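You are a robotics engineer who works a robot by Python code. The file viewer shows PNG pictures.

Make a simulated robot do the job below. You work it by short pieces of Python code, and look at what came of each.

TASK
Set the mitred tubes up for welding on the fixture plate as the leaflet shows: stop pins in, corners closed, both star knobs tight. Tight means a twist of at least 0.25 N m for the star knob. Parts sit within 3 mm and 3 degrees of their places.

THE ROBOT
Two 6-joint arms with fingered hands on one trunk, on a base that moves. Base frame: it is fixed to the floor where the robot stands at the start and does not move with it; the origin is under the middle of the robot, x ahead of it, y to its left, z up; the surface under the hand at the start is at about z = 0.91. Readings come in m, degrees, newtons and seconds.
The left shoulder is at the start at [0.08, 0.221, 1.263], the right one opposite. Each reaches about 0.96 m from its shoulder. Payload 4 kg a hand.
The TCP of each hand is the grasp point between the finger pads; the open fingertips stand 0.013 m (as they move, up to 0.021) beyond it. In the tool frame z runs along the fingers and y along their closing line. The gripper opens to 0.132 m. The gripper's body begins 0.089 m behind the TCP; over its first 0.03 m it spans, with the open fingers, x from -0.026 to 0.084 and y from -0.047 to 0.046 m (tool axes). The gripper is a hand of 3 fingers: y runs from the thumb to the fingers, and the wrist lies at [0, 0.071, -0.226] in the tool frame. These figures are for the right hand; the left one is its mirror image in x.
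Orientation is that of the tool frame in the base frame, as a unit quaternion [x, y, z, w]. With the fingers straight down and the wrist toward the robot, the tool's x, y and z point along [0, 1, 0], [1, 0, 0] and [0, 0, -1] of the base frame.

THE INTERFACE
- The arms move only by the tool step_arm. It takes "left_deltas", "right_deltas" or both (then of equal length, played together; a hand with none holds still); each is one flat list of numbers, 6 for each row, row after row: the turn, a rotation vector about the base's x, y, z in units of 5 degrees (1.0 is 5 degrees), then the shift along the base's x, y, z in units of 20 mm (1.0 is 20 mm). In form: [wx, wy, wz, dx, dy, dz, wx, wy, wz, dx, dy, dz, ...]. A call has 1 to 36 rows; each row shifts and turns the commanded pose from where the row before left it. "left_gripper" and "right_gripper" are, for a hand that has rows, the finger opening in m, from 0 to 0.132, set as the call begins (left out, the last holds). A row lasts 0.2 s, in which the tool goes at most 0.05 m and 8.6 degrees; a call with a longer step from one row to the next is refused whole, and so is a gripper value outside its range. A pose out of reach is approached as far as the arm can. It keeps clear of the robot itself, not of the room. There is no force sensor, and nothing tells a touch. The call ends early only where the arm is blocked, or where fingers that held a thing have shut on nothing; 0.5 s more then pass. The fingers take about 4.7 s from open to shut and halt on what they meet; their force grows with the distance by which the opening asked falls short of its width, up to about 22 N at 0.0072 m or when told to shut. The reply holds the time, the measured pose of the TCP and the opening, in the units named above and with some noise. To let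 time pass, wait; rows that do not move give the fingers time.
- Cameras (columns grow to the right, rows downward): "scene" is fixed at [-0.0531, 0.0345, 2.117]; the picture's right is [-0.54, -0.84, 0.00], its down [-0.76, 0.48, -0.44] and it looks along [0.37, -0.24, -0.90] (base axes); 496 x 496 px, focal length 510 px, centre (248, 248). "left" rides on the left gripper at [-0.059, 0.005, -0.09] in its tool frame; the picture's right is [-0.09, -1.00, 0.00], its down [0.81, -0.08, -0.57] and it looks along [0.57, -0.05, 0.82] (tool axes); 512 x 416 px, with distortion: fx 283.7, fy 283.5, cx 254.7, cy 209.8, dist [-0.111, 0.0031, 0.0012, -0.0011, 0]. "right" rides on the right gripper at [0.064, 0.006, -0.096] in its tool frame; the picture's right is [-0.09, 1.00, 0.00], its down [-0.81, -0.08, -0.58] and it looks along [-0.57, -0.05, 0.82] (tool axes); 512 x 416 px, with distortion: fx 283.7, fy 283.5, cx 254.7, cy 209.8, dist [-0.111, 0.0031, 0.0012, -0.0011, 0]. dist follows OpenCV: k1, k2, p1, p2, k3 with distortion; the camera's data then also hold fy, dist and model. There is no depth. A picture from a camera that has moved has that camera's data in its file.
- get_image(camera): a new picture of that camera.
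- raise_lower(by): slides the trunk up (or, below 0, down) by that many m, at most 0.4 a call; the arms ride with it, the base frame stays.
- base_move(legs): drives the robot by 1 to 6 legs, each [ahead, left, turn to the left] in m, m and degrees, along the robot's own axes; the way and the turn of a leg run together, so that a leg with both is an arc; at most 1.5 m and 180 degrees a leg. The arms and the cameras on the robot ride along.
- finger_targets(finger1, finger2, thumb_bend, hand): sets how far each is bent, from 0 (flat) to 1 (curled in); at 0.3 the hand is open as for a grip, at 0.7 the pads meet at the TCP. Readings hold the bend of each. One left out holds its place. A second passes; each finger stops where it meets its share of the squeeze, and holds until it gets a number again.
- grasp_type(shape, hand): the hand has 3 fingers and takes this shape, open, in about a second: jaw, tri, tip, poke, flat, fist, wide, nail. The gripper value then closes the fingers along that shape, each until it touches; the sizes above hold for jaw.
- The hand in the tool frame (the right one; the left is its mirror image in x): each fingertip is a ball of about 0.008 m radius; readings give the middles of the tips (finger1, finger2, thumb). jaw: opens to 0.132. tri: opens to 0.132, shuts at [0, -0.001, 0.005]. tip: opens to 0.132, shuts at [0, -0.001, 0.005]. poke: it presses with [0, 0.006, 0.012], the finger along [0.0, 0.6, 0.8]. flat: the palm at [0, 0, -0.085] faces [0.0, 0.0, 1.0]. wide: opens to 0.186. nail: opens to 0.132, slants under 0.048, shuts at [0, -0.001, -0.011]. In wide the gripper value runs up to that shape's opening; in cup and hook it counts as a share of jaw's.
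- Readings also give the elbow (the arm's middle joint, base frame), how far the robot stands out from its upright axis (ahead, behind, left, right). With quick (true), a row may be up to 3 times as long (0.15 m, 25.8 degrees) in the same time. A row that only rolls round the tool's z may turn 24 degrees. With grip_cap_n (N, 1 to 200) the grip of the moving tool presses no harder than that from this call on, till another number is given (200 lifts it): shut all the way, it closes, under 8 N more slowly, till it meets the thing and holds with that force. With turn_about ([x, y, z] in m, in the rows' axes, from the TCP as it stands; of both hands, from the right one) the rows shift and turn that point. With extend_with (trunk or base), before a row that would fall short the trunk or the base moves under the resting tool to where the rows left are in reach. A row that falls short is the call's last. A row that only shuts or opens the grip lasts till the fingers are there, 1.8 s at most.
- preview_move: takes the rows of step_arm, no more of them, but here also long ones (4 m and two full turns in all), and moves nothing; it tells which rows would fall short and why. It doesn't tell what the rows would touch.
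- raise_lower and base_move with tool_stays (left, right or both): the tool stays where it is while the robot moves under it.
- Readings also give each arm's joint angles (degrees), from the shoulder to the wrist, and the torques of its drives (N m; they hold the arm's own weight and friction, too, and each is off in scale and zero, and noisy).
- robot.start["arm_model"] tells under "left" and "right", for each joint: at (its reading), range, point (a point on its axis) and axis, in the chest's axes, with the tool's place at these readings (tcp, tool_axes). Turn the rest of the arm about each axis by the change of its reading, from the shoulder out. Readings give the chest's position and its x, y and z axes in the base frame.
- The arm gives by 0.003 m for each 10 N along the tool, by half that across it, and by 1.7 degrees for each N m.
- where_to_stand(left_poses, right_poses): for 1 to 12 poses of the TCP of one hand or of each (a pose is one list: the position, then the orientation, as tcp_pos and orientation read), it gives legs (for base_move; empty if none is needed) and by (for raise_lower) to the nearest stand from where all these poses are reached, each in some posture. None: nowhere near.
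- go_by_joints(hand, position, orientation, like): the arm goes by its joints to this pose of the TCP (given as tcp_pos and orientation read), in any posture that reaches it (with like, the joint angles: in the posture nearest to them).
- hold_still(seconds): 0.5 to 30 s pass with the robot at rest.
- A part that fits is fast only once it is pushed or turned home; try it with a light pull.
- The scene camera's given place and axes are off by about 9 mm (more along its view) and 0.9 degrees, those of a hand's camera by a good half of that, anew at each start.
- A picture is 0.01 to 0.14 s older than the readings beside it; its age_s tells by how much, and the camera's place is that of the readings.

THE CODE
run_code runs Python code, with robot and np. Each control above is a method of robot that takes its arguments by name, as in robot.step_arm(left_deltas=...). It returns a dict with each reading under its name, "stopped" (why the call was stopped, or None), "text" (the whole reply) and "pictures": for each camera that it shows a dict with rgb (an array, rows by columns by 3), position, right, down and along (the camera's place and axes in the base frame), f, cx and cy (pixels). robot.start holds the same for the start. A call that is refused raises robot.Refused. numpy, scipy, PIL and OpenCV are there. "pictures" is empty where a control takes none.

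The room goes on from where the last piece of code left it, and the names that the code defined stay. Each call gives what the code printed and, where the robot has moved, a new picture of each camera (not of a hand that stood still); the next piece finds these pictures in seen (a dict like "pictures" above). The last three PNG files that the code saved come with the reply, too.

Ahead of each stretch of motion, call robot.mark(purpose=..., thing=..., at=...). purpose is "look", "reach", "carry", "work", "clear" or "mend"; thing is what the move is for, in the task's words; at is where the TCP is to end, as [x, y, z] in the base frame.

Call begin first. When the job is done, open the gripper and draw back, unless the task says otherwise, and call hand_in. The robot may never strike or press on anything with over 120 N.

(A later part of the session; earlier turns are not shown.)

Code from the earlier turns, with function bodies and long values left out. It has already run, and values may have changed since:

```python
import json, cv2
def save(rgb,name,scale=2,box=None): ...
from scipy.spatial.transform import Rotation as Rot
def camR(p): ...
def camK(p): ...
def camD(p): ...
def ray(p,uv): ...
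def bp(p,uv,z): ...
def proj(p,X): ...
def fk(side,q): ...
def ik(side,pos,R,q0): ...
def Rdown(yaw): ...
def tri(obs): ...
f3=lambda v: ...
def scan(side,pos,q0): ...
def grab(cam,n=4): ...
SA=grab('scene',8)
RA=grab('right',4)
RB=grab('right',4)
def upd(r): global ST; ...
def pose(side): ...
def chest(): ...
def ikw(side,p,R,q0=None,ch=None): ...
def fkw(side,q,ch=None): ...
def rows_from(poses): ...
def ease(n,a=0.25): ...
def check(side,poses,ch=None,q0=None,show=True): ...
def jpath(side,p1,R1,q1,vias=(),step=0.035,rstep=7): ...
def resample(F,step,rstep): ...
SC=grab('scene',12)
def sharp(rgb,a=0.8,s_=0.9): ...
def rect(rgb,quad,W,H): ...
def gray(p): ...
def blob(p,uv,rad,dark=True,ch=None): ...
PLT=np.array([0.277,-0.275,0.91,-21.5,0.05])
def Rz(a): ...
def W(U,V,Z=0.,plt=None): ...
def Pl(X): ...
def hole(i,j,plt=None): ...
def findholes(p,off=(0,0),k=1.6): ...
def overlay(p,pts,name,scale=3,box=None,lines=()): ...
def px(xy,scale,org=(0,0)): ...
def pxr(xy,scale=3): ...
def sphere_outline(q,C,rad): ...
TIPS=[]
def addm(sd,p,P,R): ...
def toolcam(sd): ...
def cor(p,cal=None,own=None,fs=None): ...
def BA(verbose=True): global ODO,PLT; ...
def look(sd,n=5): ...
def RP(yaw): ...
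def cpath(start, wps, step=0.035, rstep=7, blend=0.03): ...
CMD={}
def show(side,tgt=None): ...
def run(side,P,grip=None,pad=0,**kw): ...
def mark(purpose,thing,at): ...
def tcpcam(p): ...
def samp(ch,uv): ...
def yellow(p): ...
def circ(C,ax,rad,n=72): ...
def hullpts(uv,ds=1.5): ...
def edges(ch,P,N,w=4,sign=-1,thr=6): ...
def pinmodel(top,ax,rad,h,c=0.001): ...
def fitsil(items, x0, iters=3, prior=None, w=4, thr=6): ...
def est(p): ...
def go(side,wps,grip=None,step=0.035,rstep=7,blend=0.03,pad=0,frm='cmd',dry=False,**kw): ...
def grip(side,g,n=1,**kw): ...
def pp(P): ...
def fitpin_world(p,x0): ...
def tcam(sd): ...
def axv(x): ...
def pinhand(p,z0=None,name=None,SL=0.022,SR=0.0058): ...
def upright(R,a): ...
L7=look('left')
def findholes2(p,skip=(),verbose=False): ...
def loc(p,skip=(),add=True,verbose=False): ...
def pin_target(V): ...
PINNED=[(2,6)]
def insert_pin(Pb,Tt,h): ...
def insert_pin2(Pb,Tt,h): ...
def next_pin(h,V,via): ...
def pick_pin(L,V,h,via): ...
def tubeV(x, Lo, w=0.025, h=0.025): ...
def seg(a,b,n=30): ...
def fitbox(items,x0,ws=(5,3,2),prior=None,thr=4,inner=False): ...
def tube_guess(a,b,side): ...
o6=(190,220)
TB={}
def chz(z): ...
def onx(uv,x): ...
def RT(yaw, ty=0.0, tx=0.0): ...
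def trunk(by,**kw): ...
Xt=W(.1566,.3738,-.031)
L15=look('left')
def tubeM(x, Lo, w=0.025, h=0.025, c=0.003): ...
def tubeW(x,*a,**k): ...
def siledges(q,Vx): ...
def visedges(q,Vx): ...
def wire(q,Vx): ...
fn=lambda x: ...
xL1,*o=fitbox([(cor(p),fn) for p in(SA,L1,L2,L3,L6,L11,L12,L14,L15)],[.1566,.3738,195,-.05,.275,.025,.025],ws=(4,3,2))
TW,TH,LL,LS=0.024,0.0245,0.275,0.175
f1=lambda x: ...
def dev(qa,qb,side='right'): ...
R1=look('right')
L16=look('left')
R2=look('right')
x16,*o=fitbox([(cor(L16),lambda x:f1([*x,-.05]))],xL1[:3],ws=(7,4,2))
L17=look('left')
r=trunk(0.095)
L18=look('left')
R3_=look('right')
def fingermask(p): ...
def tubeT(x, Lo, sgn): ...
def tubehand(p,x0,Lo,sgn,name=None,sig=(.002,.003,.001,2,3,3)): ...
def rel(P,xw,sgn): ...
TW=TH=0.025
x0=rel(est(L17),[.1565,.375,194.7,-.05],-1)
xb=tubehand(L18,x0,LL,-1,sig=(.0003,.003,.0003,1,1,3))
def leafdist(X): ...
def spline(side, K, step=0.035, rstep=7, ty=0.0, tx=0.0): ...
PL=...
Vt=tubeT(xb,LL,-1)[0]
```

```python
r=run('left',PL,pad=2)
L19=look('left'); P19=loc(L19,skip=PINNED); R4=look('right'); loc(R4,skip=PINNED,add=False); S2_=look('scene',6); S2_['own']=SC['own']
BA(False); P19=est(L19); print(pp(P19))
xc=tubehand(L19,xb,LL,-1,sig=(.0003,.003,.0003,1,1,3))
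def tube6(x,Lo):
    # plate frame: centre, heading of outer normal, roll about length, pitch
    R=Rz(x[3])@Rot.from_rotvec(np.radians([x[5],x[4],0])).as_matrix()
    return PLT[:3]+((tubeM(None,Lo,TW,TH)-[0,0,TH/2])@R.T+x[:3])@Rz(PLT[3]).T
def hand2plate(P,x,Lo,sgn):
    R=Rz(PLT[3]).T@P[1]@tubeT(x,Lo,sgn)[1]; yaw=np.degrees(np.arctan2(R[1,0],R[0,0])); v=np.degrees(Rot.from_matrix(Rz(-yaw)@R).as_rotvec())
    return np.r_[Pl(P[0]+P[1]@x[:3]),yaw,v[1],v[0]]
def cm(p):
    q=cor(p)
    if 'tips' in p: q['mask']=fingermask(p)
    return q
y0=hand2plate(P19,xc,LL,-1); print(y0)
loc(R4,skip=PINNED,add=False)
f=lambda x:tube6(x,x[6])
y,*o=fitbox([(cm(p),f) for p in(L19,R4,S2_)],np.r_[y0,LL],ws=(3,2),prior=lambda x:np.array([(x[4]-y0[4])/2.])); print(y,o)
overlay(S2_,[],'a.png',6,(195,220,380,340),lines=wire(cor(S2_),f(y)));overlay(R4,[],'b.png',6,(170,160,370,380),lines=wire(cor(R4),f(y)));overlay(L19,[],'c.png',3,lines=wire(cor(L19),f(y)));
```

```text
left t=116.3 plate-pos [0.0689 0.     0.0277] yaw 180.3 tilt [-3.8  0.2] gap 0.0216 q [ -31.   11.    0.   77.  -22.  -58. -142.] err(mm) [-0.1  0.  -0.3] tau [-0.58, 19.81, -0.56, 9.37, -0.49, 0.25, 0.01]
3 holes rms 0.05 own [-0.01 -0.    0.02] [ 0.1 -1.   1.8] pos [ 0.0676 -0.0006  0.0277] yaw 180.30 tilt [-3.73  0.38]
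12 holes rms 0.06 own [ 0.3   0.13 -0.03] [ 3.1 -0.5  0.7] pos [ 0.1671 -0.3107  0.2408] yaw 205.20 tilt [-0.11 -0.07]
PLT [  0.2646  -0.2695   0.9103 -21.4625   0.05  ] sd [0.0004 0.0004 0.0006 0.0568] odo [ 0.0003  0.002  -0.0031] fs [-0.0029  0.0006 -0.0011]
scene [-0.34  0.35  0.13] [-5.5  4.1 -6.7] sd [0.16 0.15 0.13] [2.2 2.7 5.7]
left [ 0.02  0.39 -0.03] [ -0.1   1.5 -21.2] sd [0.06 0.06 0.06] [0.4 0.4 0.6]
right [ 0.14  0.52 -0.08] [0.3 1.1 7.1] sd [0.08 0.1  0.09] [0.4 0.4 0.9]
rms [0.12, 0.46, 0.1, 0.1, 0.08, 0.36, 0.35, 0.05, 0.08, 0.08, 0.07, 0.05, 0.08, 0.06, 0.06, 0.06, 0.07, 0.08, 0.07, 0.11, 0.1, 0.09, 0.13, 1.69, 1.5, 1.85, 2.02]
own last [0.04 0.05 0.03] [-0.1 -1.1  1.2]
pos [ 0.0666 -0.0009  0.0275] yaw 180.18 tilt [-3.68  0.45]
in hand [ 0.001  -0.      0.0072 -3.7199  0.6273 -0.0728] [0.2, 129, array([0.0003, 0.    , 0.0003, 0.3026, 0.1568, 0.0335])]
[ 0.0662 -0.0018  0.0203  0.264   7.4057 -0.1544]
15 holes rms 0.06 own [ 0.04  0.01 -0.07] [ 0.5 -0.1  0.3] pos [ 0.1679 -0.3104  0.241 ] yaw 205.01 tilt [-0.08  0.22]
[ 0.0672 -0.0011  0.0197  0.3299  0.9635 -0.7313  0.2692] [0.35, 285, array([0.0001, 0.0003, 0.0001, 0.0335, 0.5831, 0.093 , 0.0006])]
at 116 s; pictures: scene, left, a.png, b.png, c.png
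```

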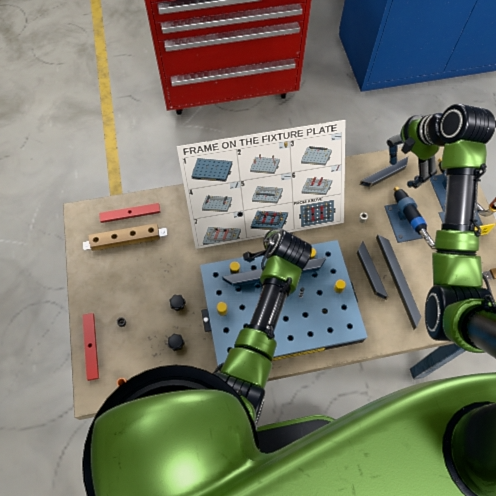

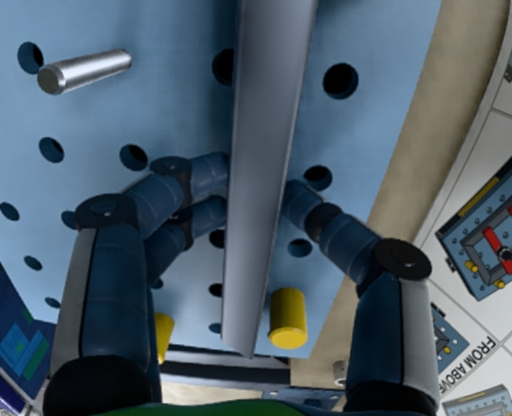

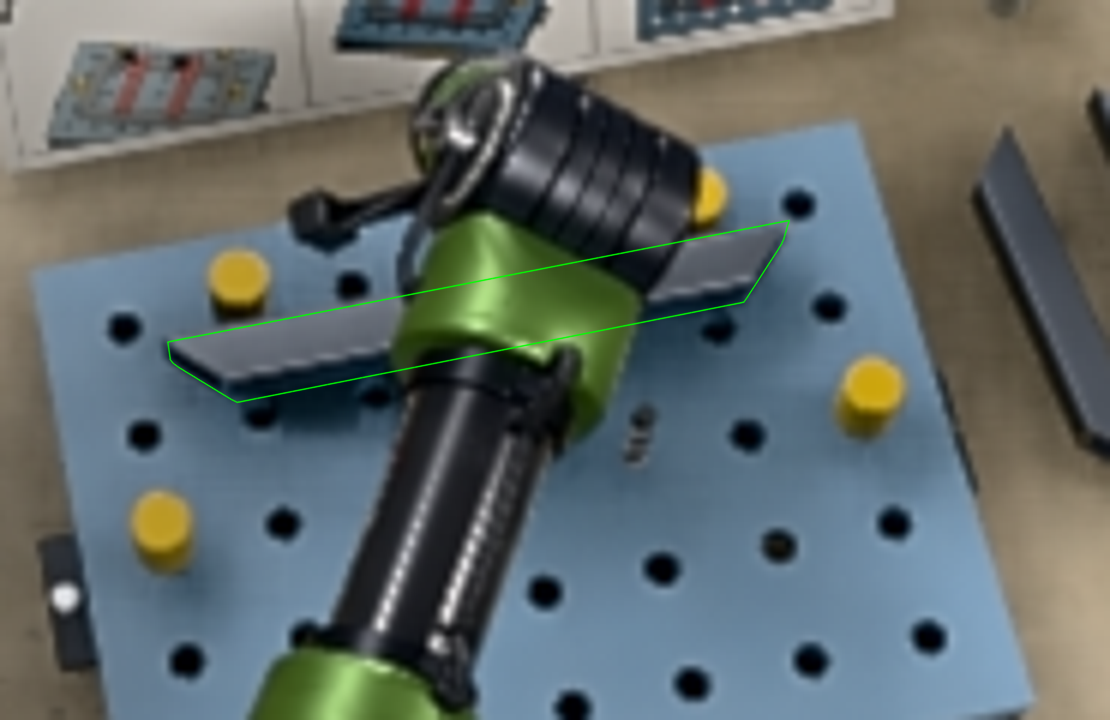

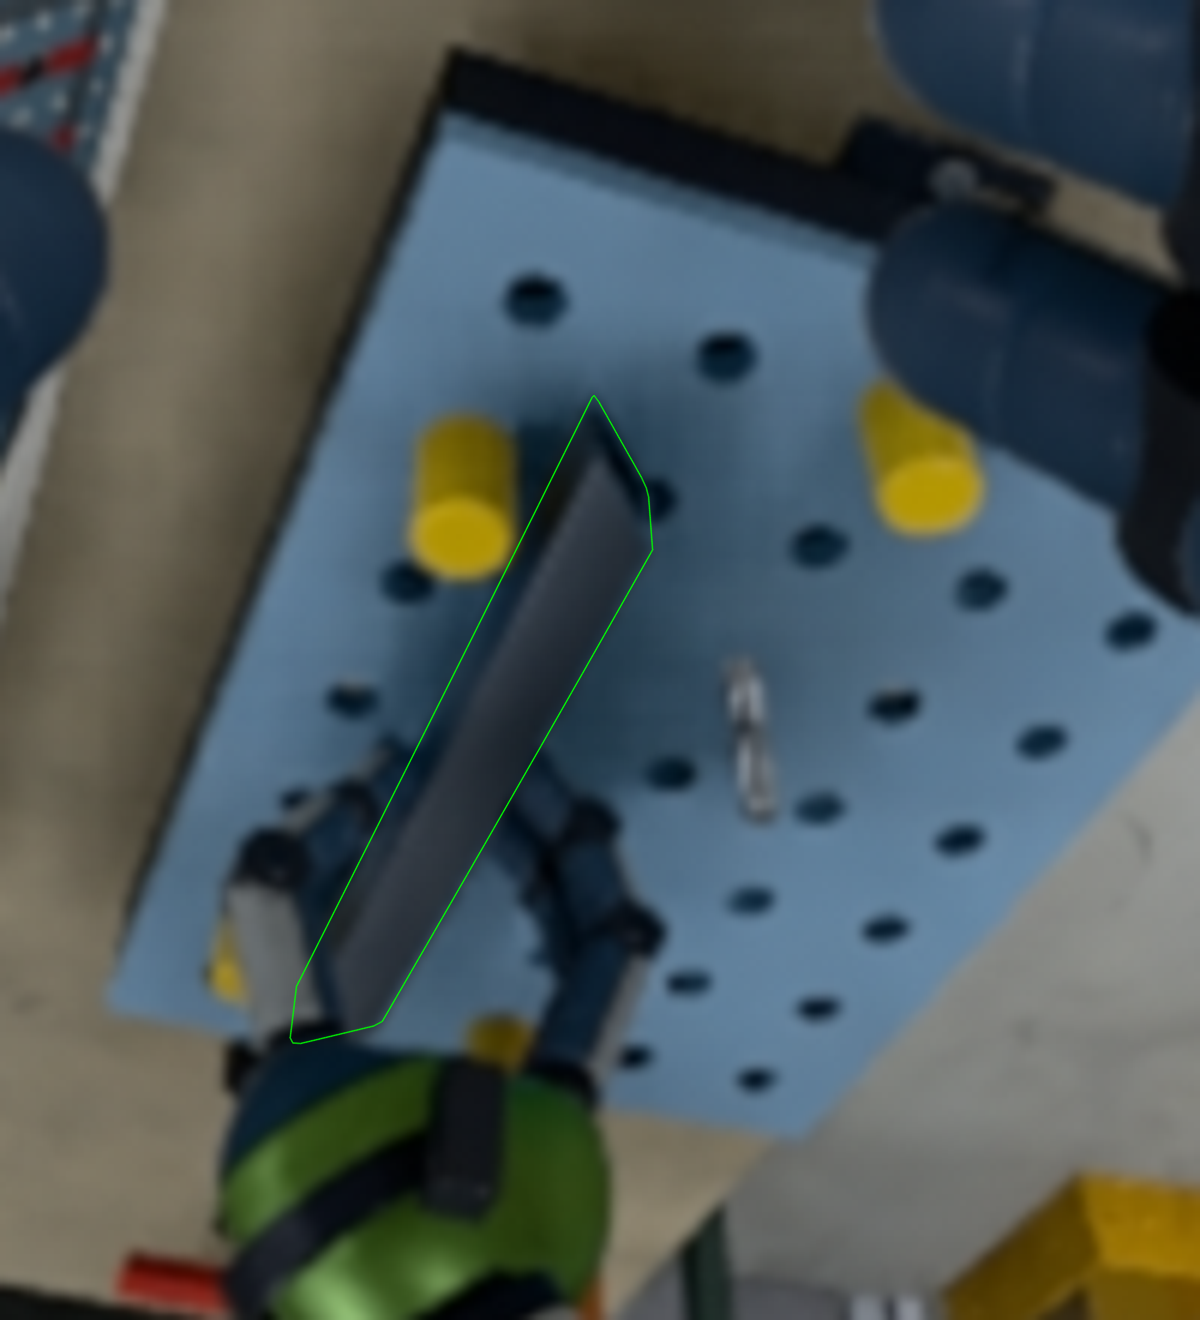

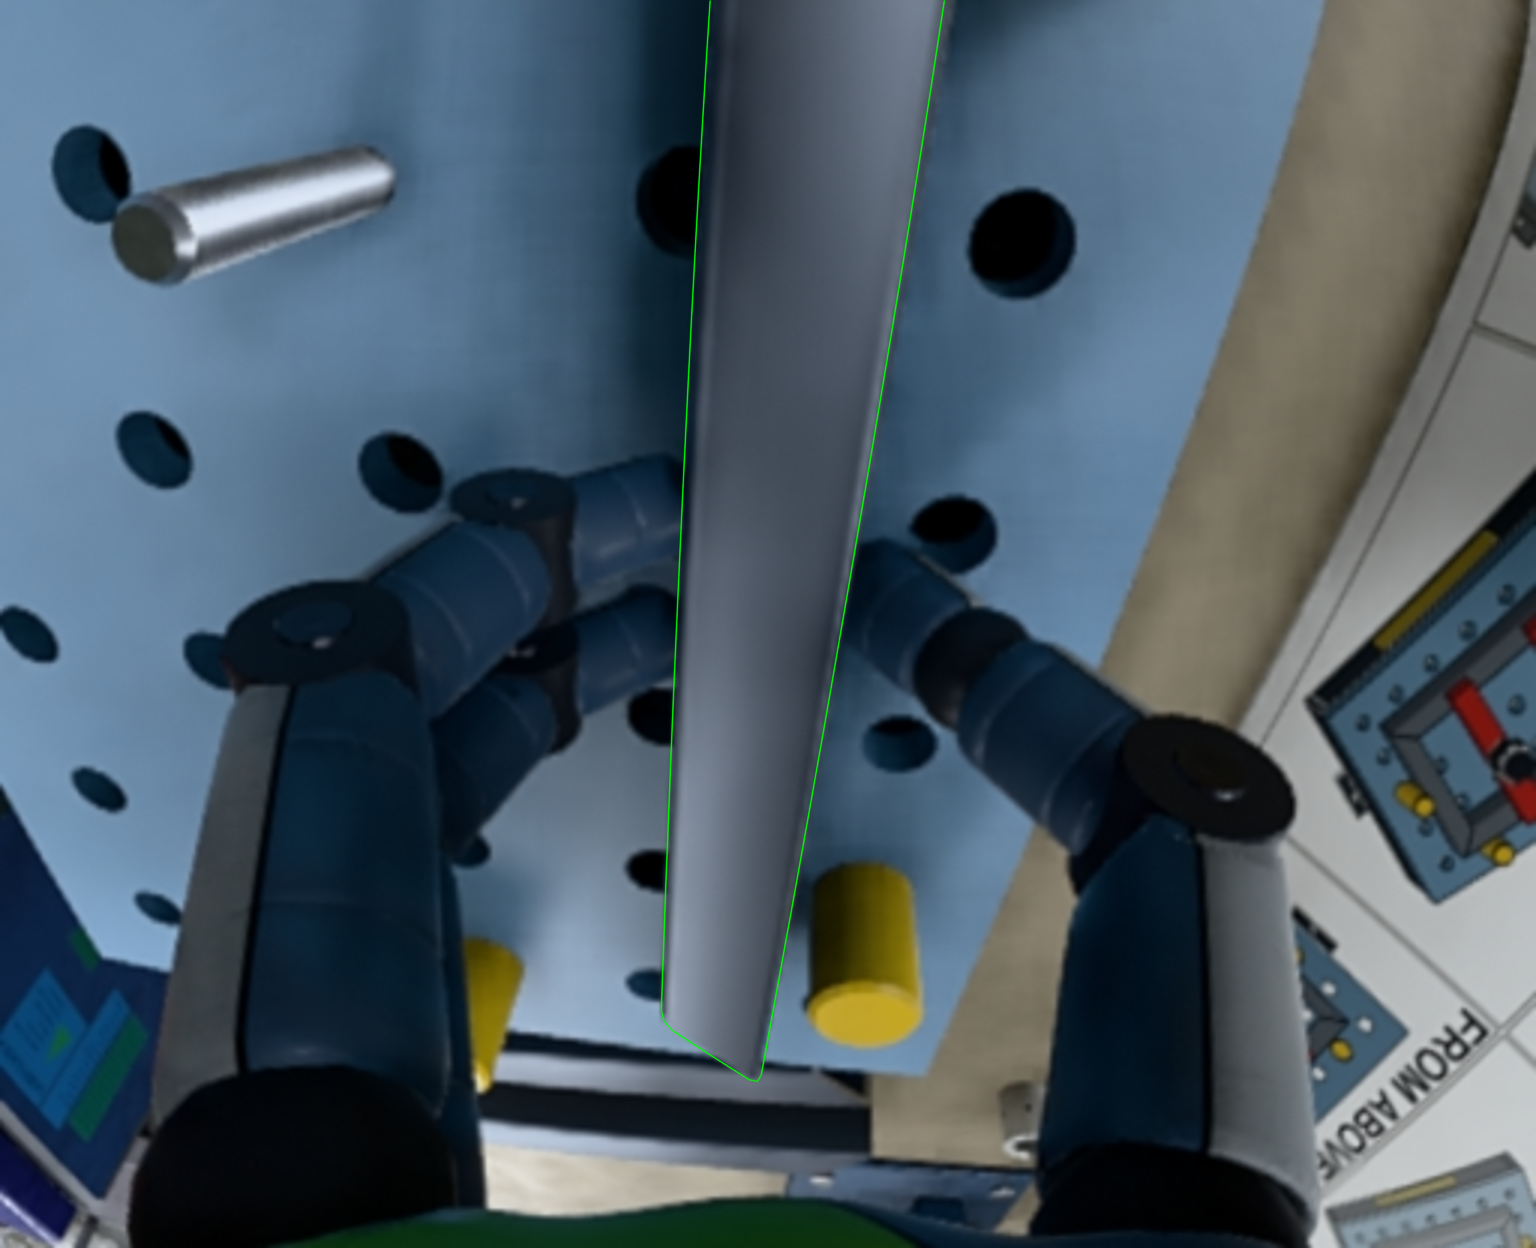

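```python
def nudge(side,d,dyaw=0,**kw):
    X,R=CMD[side]; d=np.atleast_2d(d)
    return go(side,[(X+Rz(PLT[3])@np.array(k,float),Rz(dyaw)@R) for k in d],**kw)
mark('carry','long tube',W(.076,0,.02))
nudge('left',[(.006,.001,-.006),(.009,.001,-.0075)],-0.3,step=0.003,blend=.002,pad=1)
def views(sides=('left','right'),skip=()):
    out=[]
    for sd in sides:
        p=look(sd); loc(p,skip=list(PINNED)+list(skip),add=False); out.append(p)
    S=look('scene',6); S['own']=SC['own']; return out+[S]
def tubefit(V,x0,Lo,ws=(3,2)):
    f=lambda x:tubeW([*x[:3],0],x[3],TW,TH)
    y,*o=fitbox([(cm(p),f) for p in V],[*x0,Lo],ws=ws); print('tube',y,o); return y
V=views(); y=tubefit(V,[.0755,0,0],.275); tubefit(V[:1],[.0755,0,0],.275); tubefit(V[2:],[.0755,0,0],.275)
def ovl(p,ys,name,scale,box=None): overlay(p,[],name,scale,box,lines=sum([wire(cor(p),tubeW([*y[:3],0],y[3],TW,TH)) for y in ys],[]))
ovl(V[0],[[.0755,0,0,.276]],'a.png',8,(190,260,330,380)); ovl(V[2],[[.0755,0,0,.276]],'b.png',9,(205,235,350,320))
```

```text
left n 5 err 0.0000 margins [ 77.  77.  70. 143.  58.  29.] qend [ -30.   12.    0.   74.  -21.  -55. -143.] elbow zmin 1.22
left t=117.7 plate-pos [0.0756 0.0007 0.0204] yaw 179.6 tilt [-3.8 -0. ] gap 0.0216 q [ -30.   12.    0.   74.  -21.  -56. -143.] err(mm) [-1.4  0.5  0.4] tau [-0.7, 20.93, -1.08, 9.6, -0.63, 0.57, 0.1]
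9 holes rms 0.07 own [-0.07 -0.05 -0.06] [-1.   0.2 -1.3] pos [0.0745 0.0008 0.0197] yaw 179.68 tilt [-3.86  0.04]
15 holes rms 0.07 own [ 0.05 -0.01 -0.05] [ 0.6 -0.1  0.2] pos [ 0.1677 -0.3105  0.2412] yaw 204.99 tilt [-0.05  0.21]
tube [ 0.0751 -0.0049  0.2879  0.2631] [0.53, 293, array([0.    , 0.0004, 0.0419, 0.0007])]
tube [ 0.0755 -0.0151  0.6064  0.2452] [0.48, 100, array([0.    , 0.0048, 0.059 , 0.0096])]
tube [ 0.0792 -0.0068  2.4535  0.2648] [0.56, 85, array([0.0003, 0.0007, 0.203 , 0.0012])]
at 118 s; pictures: scene, left, a.png, b.png
```

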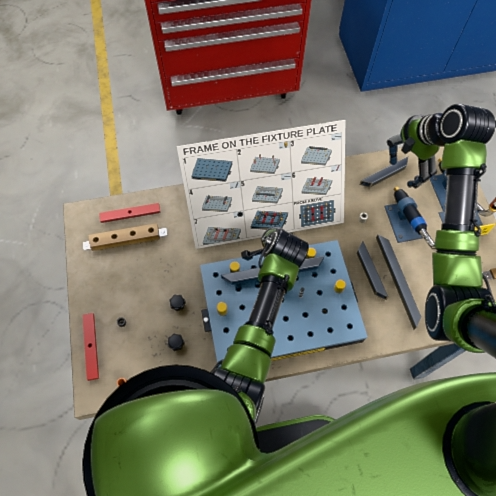

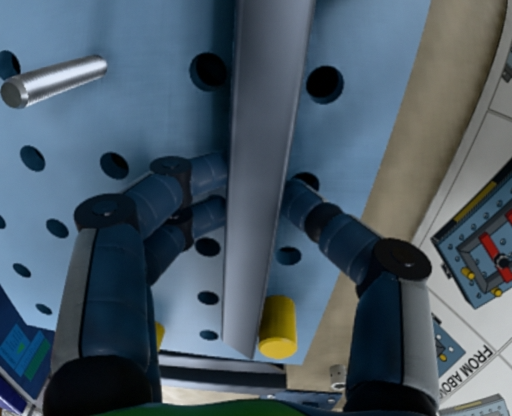

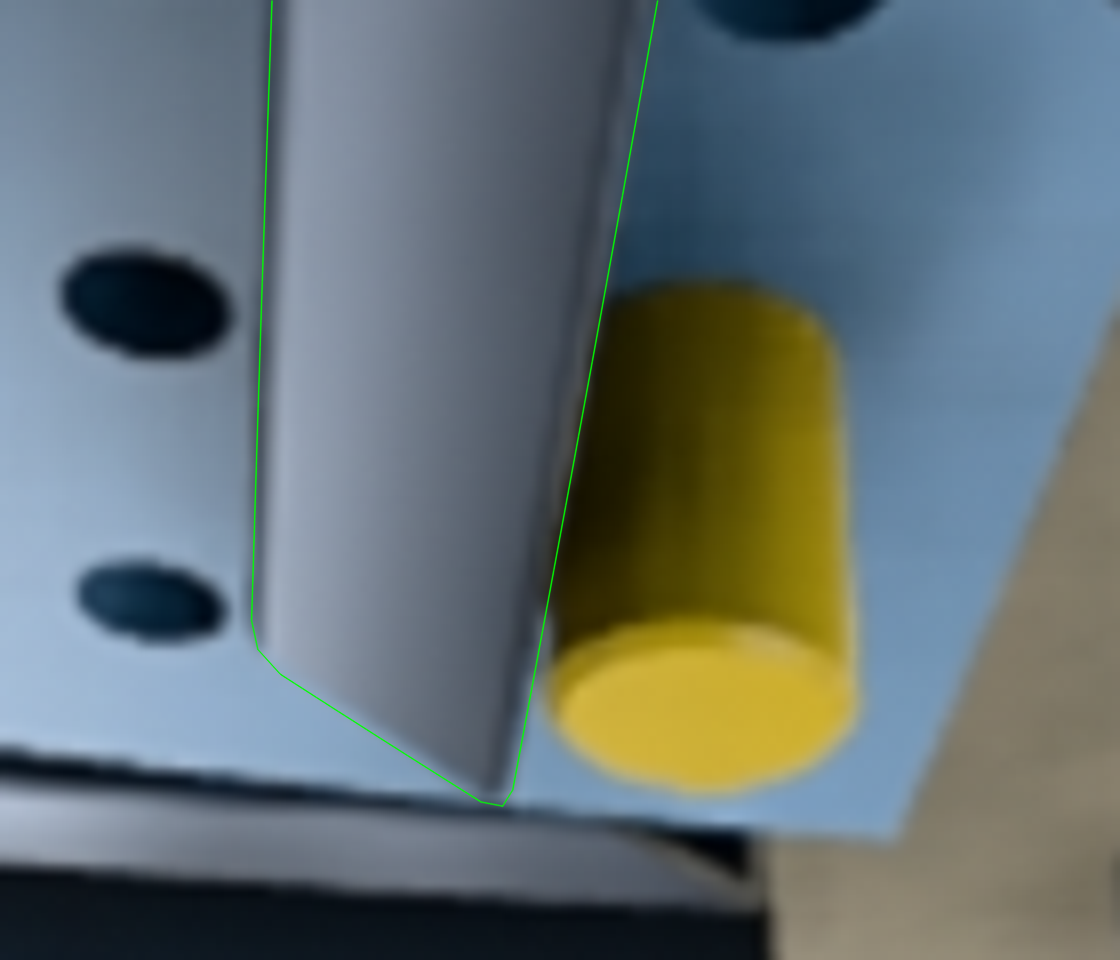

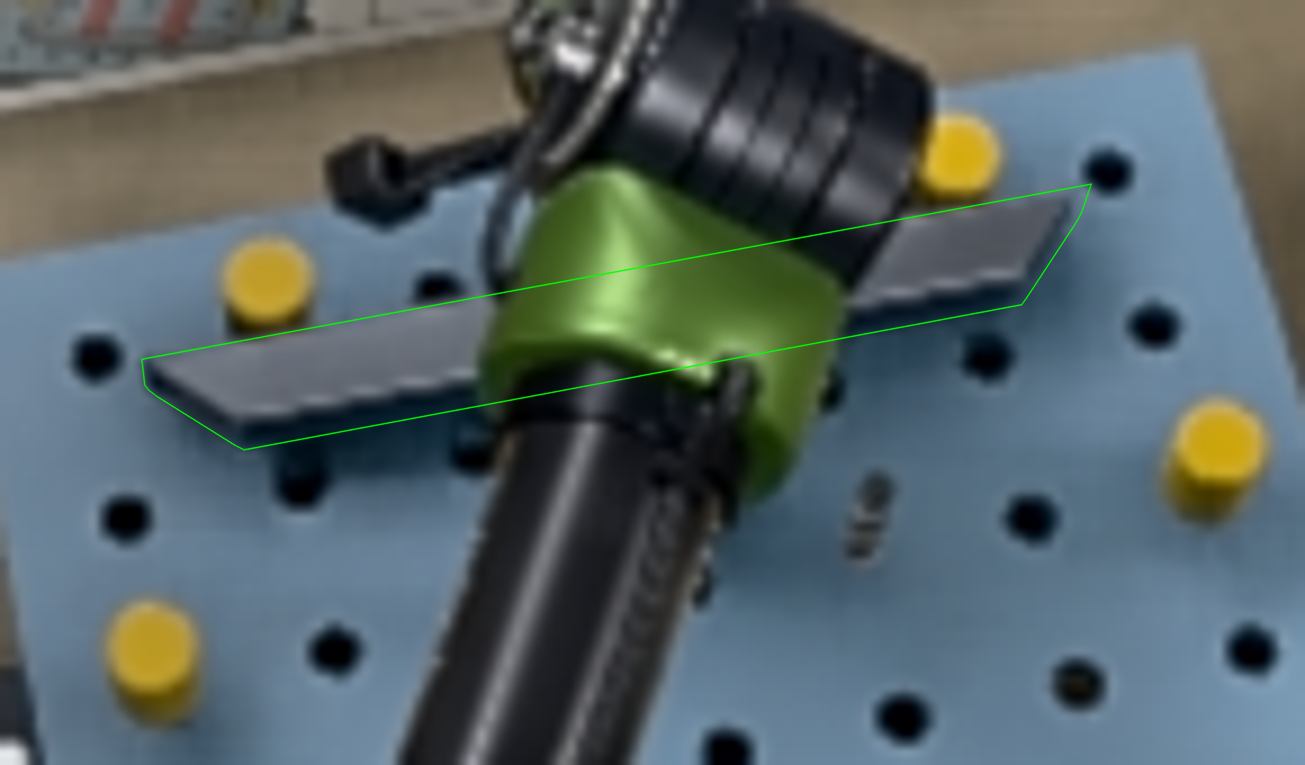

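```python
X,R=CMD['left']; mark('clear','long tube',X+[0,0,.08])
grip('left',0.045)
V=views(('left',)); ovl(V[0],[[.0755,0,0,.276]],'a.png',3)
for nm,a_,b_,c_ in(('rear brass',(1188,564),(960,799),(303,202)),('rear body',(1196,578),(940,798),(299,202)),('clamp',(1219,622),(890,806),(288,203)),('tip2',(1500,590),(711,1105),(243,274))):
    print(nm,Pl(tri([(cor(SC),px(a_,3)),(cor(RA),px(b_,3))])),Pl(tri([(cor(RB),c_),(cor(RA),px(b_,3))])))
for k,ps in(('S1',(SC,R1,R2,R3_,RA)),('S2',(SC,R1,R2,R3_,RA,L7)),('L2',(SC,R1,R2,R3_,RA,L7))):
    f=lambda x:tubeW([*x[:3],-.05],x[3],TW,TH)
    TB[k],*o=fitbox([(cm(p),f) for p in ps],[*TB[k][:3],LL if k=='L2' else LS],ws=(4,3,2)); print(k,TB[k],o)
```

```text
left t=118.9 plate-pos [0.0772 0.0011 0.0191] yaw 179.6 tilt [-3.6  0.1] gap 0.0454 q [ -30.   12.    0.   74.  -21.  -55. -143.] err(mm) [ 0.1  1.  -0.9] tau [-0.34, 16.01, -0.37, 7.08, -0.39, 0.02, -0.04]
[[-0.0127, 0.0299, 0.0055], [0.0124, 0.0309, 0.0045], [0.0005, -0.0308, 0.004]]
6 holes rms 0.05 own [ 0.    0.07 -0.03] [ 1.  -0.9 -1. ] pos [0.076  0.0008 0.02  ] yaw 179.62 tilt [-3.63 -0.02]
rear brass [ 0.2774 -0.4052 -0.0305] [ 0.2647 -0.3856 -0.0088]
rear body [ 0.2584 -0.4061 -0.0272] [ 0.2525 -0.394  -0.0151]
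clamp [ 0.1998 -0.3997 -0.0002] [ 0.211  -0.403  -0.0037]
tip2 [ 0.0829 -0.5235  0.2089] [ 0.1078 -0.5836  0.1832]
S1 [ 0.3337 -0.397  19.1799  0.1712] [0.33, 323, array([0.0002, 0.0003, 0.1208, 0.0008])]
S2 [  0.0462  -0.2567 -84.4139   0.1729] [0.29, 449, array([0.0003, 0.0001, 0.103 , 0.0006])]
L2 [ 0.0062 -0.3244 93.146   0.2731] [0.23, 698, array([0.0001, 0.    , 0.0232, 0.0001])]
at 119 s; pictures: scene, left, a.png
```

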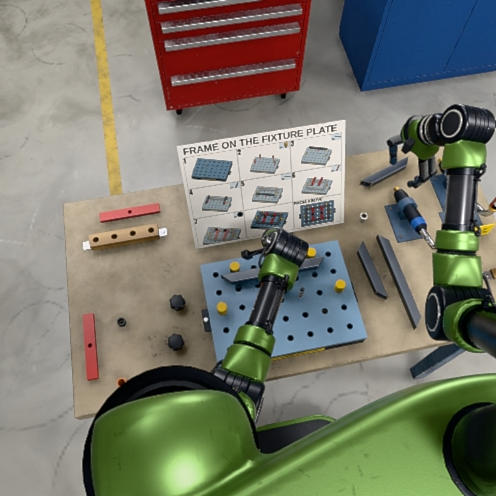

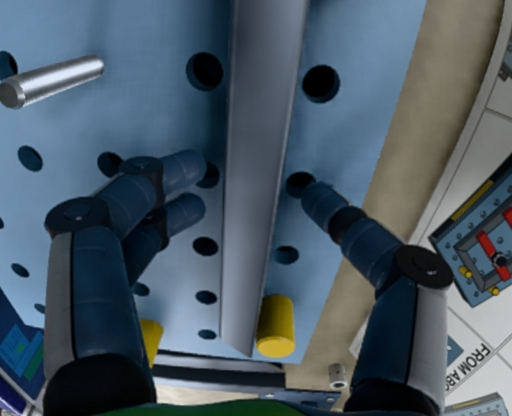

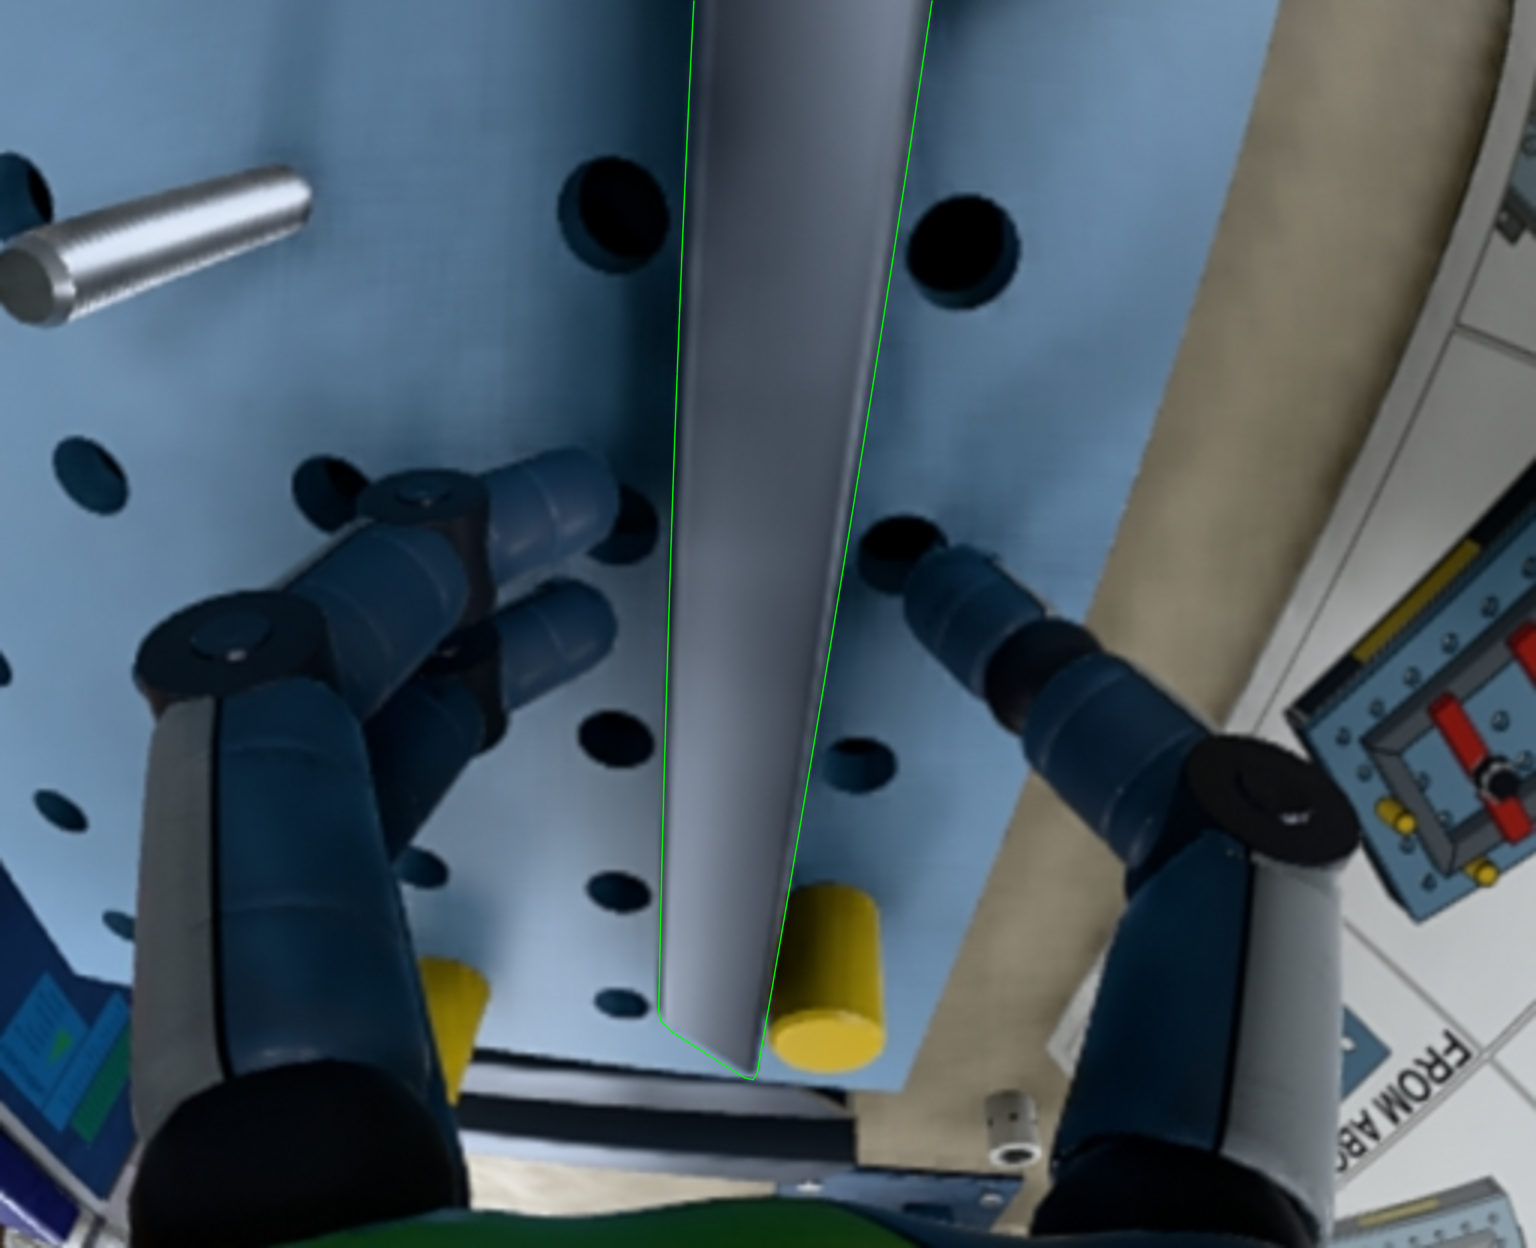

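```python
def run2(PL_,PR_,gl=None,gr=None,pad=0,**kw):
    a,b=rows_from(PL_),rows_from(PR_); n=max(len(a),len(b))+6*pad; a+=[0.]*(n-len(a)); b+=[0.]*(n-len(b))
    for i in range(0,n,216):
        g={}
        if i==0 and gl is not None: g['left_gripper']=gl
        if i==0 and gr is not None: g['right_gripper']=gr
        r=upd(robot.step_arm(left_deltas=a[i:i+216],right_deltas=b[i:i+216],**g,**kw))
        if r.get('stopped'): break
    for sd,P in(('left',PL_),('right',PR_)): CMD[sd]=P[-1]; show(sd,P[-1][0])
    return r
def tube_grasp(x,off,Z=-.0305):
    a=np.radians(x[2]); return W(x[0]-np.sin(a)*off,x[1]+np.cos(a)*off,Z)
Xs1=tube_grasp(TB['S1'],.042); Rs1=RT(199,2.5)
for z in(1.34,1.36,1.38):
    q,e=ikw('right',Xs1,Rs1,[10,50,0,30,20,-30,140],chz(z)); print(z,q,e,Pl(fkw('right',q,chz(z))[2][[3,5]]).ravel())
for Z in(.1,.13):
    q,e=ikw('left',W(.03,.40,Z),RT(235),None,chz(1.37)); print(q,e,Pl(fkw('left',q,chz(1.37))[2][[3,5]]).ravel())
print('nozzle',Pl(bp(cor(SA),px((470,1250),6,(50,180)),PLT[2]-.05)),Pl(tri([(cor(SA),px((429,1213),6,(50,180))),(cor(R1),px((801,1215),3))])))
PL=spline('left',[(.077,0,.02,180,3.5),(.075,0.003,.08,181,3),(.05,.2,.24,207,1),(.03,.40,.31,235,0)],step=.04); check('left',PL)
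PR_=cpath(CMD['right'],[(Xs1+[0,0,.21],Rs1)],step=.02); check('right',PR_)
print(robot.preview_move(right_deltas=rows_from(PR_))['text'])
```

```text
1.34 [ 13.8852  51.7256   0.      39.7044  22.4519 -60.7521 141.0012] 4.079219866531555e-16 [-0.0698 -0.2923  0.2272  0.2624 -0.377   0.198 ]
1.36 [ 13.8875  52.5934   0.      34.6685  23.4362 -56.9146 139.1   ] 8.491573300505515e-16 [-0.0669 -0.2931  0.2521  0.2624 -0.377   0.198 ]
1.38 [ 13.8898  54.4751   0.      27.5738  24.9603 -52.1594 136.4747] 6.866350197783356e-16 [-0.0607 -0.2947  0.2827  0.2624 -0.377   0.198 ]
[  17.8545   12.6604    0.      124.0075  -23.5809 -102.0397 -154.6604] 7.447602459741819e-16 [-0.2607  0.2638  0.1027 -0.0106  0.3421  0.3256]
[  17.8585   16.0283    0.      125.7254  -24.1054 -106.691  -156.7845] 5.523289809442722e-16 [-0.2409  0.27    0.1103 -0.0106  0.3421  0.3556]
nozzle [-0.1311  0.4076 -0.05  ] [-0.1312  0.4075  0.0242]
left n 15 err 0.0000 margins [ 77.  71.  21. 140.  13.  17.] qend [  18.   13.    0.  124.  -24. -102. -155.] elbow zmin 1.21
right n 10 err 0.0000 margins [ 93.  71.  30. 140.  29.  26.] qend [ 14.  53.   0.  32.  24. -55. 138.] elbow zmin 1.25
every row is in reach
right fingertips at the last pose, as now bent (base frame): [[0.398, -0.73, 1.086], [0.399, -0.706, 1.086], [0.465, -0.72, 1.084]]
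at 119 s; pictures: scene
```

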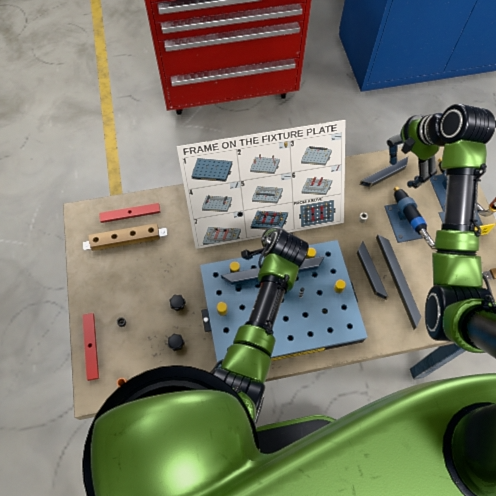

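```python
mark('reach','short tube',Xs1)
r=run2(PL,PR_,gr=0.042); assert not r['stopped']
S3=look('scene',8); S3['own']=SC['own']; L20=look('left'); loc(L20,skip=PINNED); R5=look('right')
r=trunk(-0.15); assert not r['stopped']
R6=look('right'); print(pp(est(R6))); L21=look('left'); loc(L21,skip=PINNED)
f=lambda x:tubeW([*x[:3],-.05],.173,TW,TH)
for p in (R5,R6): xs,*o=fitbox([(cm(p),f)],TB['S1'][:3],ws=(8,5,3,2)); print(xs,o)
overlay(R6,[],'a.png',3,lines=wire(cor(R6),f(xs))); save(R5['rgb'],'b.png',3)
ovl(S3,[[.0755,0,0,.273]],'c.png',9,(205,235,350,320)); tubefit([S3],[.0755,0,0],.273)
```

```text
left t=123.1 plate-pos [0.0314 0.3999 0.3101] yaw 234.9 tilt [-0.1 -0.1] gap 0.0454 q [  18.   13.    0.  125.  -24. -103. -155.] err(mm) [ 1.4 -0.1  0.1] tau [-0.04, 14.81, -0.5, 6.52, -0.35, 0.19, -0.01]
right t=123.1 plate-pos [ 0.3202 -0.3575  0.1801] yaw 199.0 tilt [-2.6 -0.4] gap 0.0416 q [ 14.  52.   0.  34.  24. -56. 138.] err(mm) [ 0.3 -0.2  0.6] tau [1.42, 21.77, 0.34, 6.84, 0.21, 0.1, 0.0]
11 holes rms 0.05 own [-0.02 -0.03 -0.01] [ 0.   0.5 -0.2] pos [0.0302 0.3994 0.3123] yaw 235.01 tilt [-0.1  -0.19]
left t=125.3 plate-pos [0.0302 0.4005 0.1625] yaw 234.9 tilt [-0.1 -0.1] gap 0.0454 q [  18.   13.    0.  125.  -24. -103. -155.] err(mm) [0.2 0.5 2.5] tau [0.19, 14.4, -0.9, 6.49, -0.39, 0.24, 0.0]
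right t=125.3 plate-pos [ 0.3197 -0.3581  0.0312] yaw 198.9 tilt [-2.4 -0.6] gap 0.0416 q [ 14.  52.   0.  35.  24. -57. 138.] err(mm) [-0.2 -0.9  1.7] tau [1.34, 21.77, 0.48, 6.77, 0.24, 0.14, -0.04]
chest 1.5808 [-0.1531, -0.0949, 1.4298] [-0.683, 0.157]
pos [ 0.3208 -0.3573  0.0297] yaw 198.96 tilt [-2.4  -0.61]
4 holes rms 0.04 own [ 0.03  0.12 -0.05] [ 1.2 -0.5 -0.3] pos [0.0298 0.4    0.1642] yaw 235.05 tilt [-0.05 -0.1 ]
[ 0.3372 -0.3978 20.2553] [0.77, 110, array([0.0001, 0.0002, 0.1223])]
[ 0.3348 -0.4    18.8225] [0.08, 83, array([0.0001, 0.0001, 0.0595])]
tube [ 0.0832 -0.0015 -0.0158  0.2744] [0.22, 98, array([0.0002, 0.0006, 0.161 , 0.001 ])]
at 125 s; pictures: scene, right, left, a.png, b.png, c.png
```

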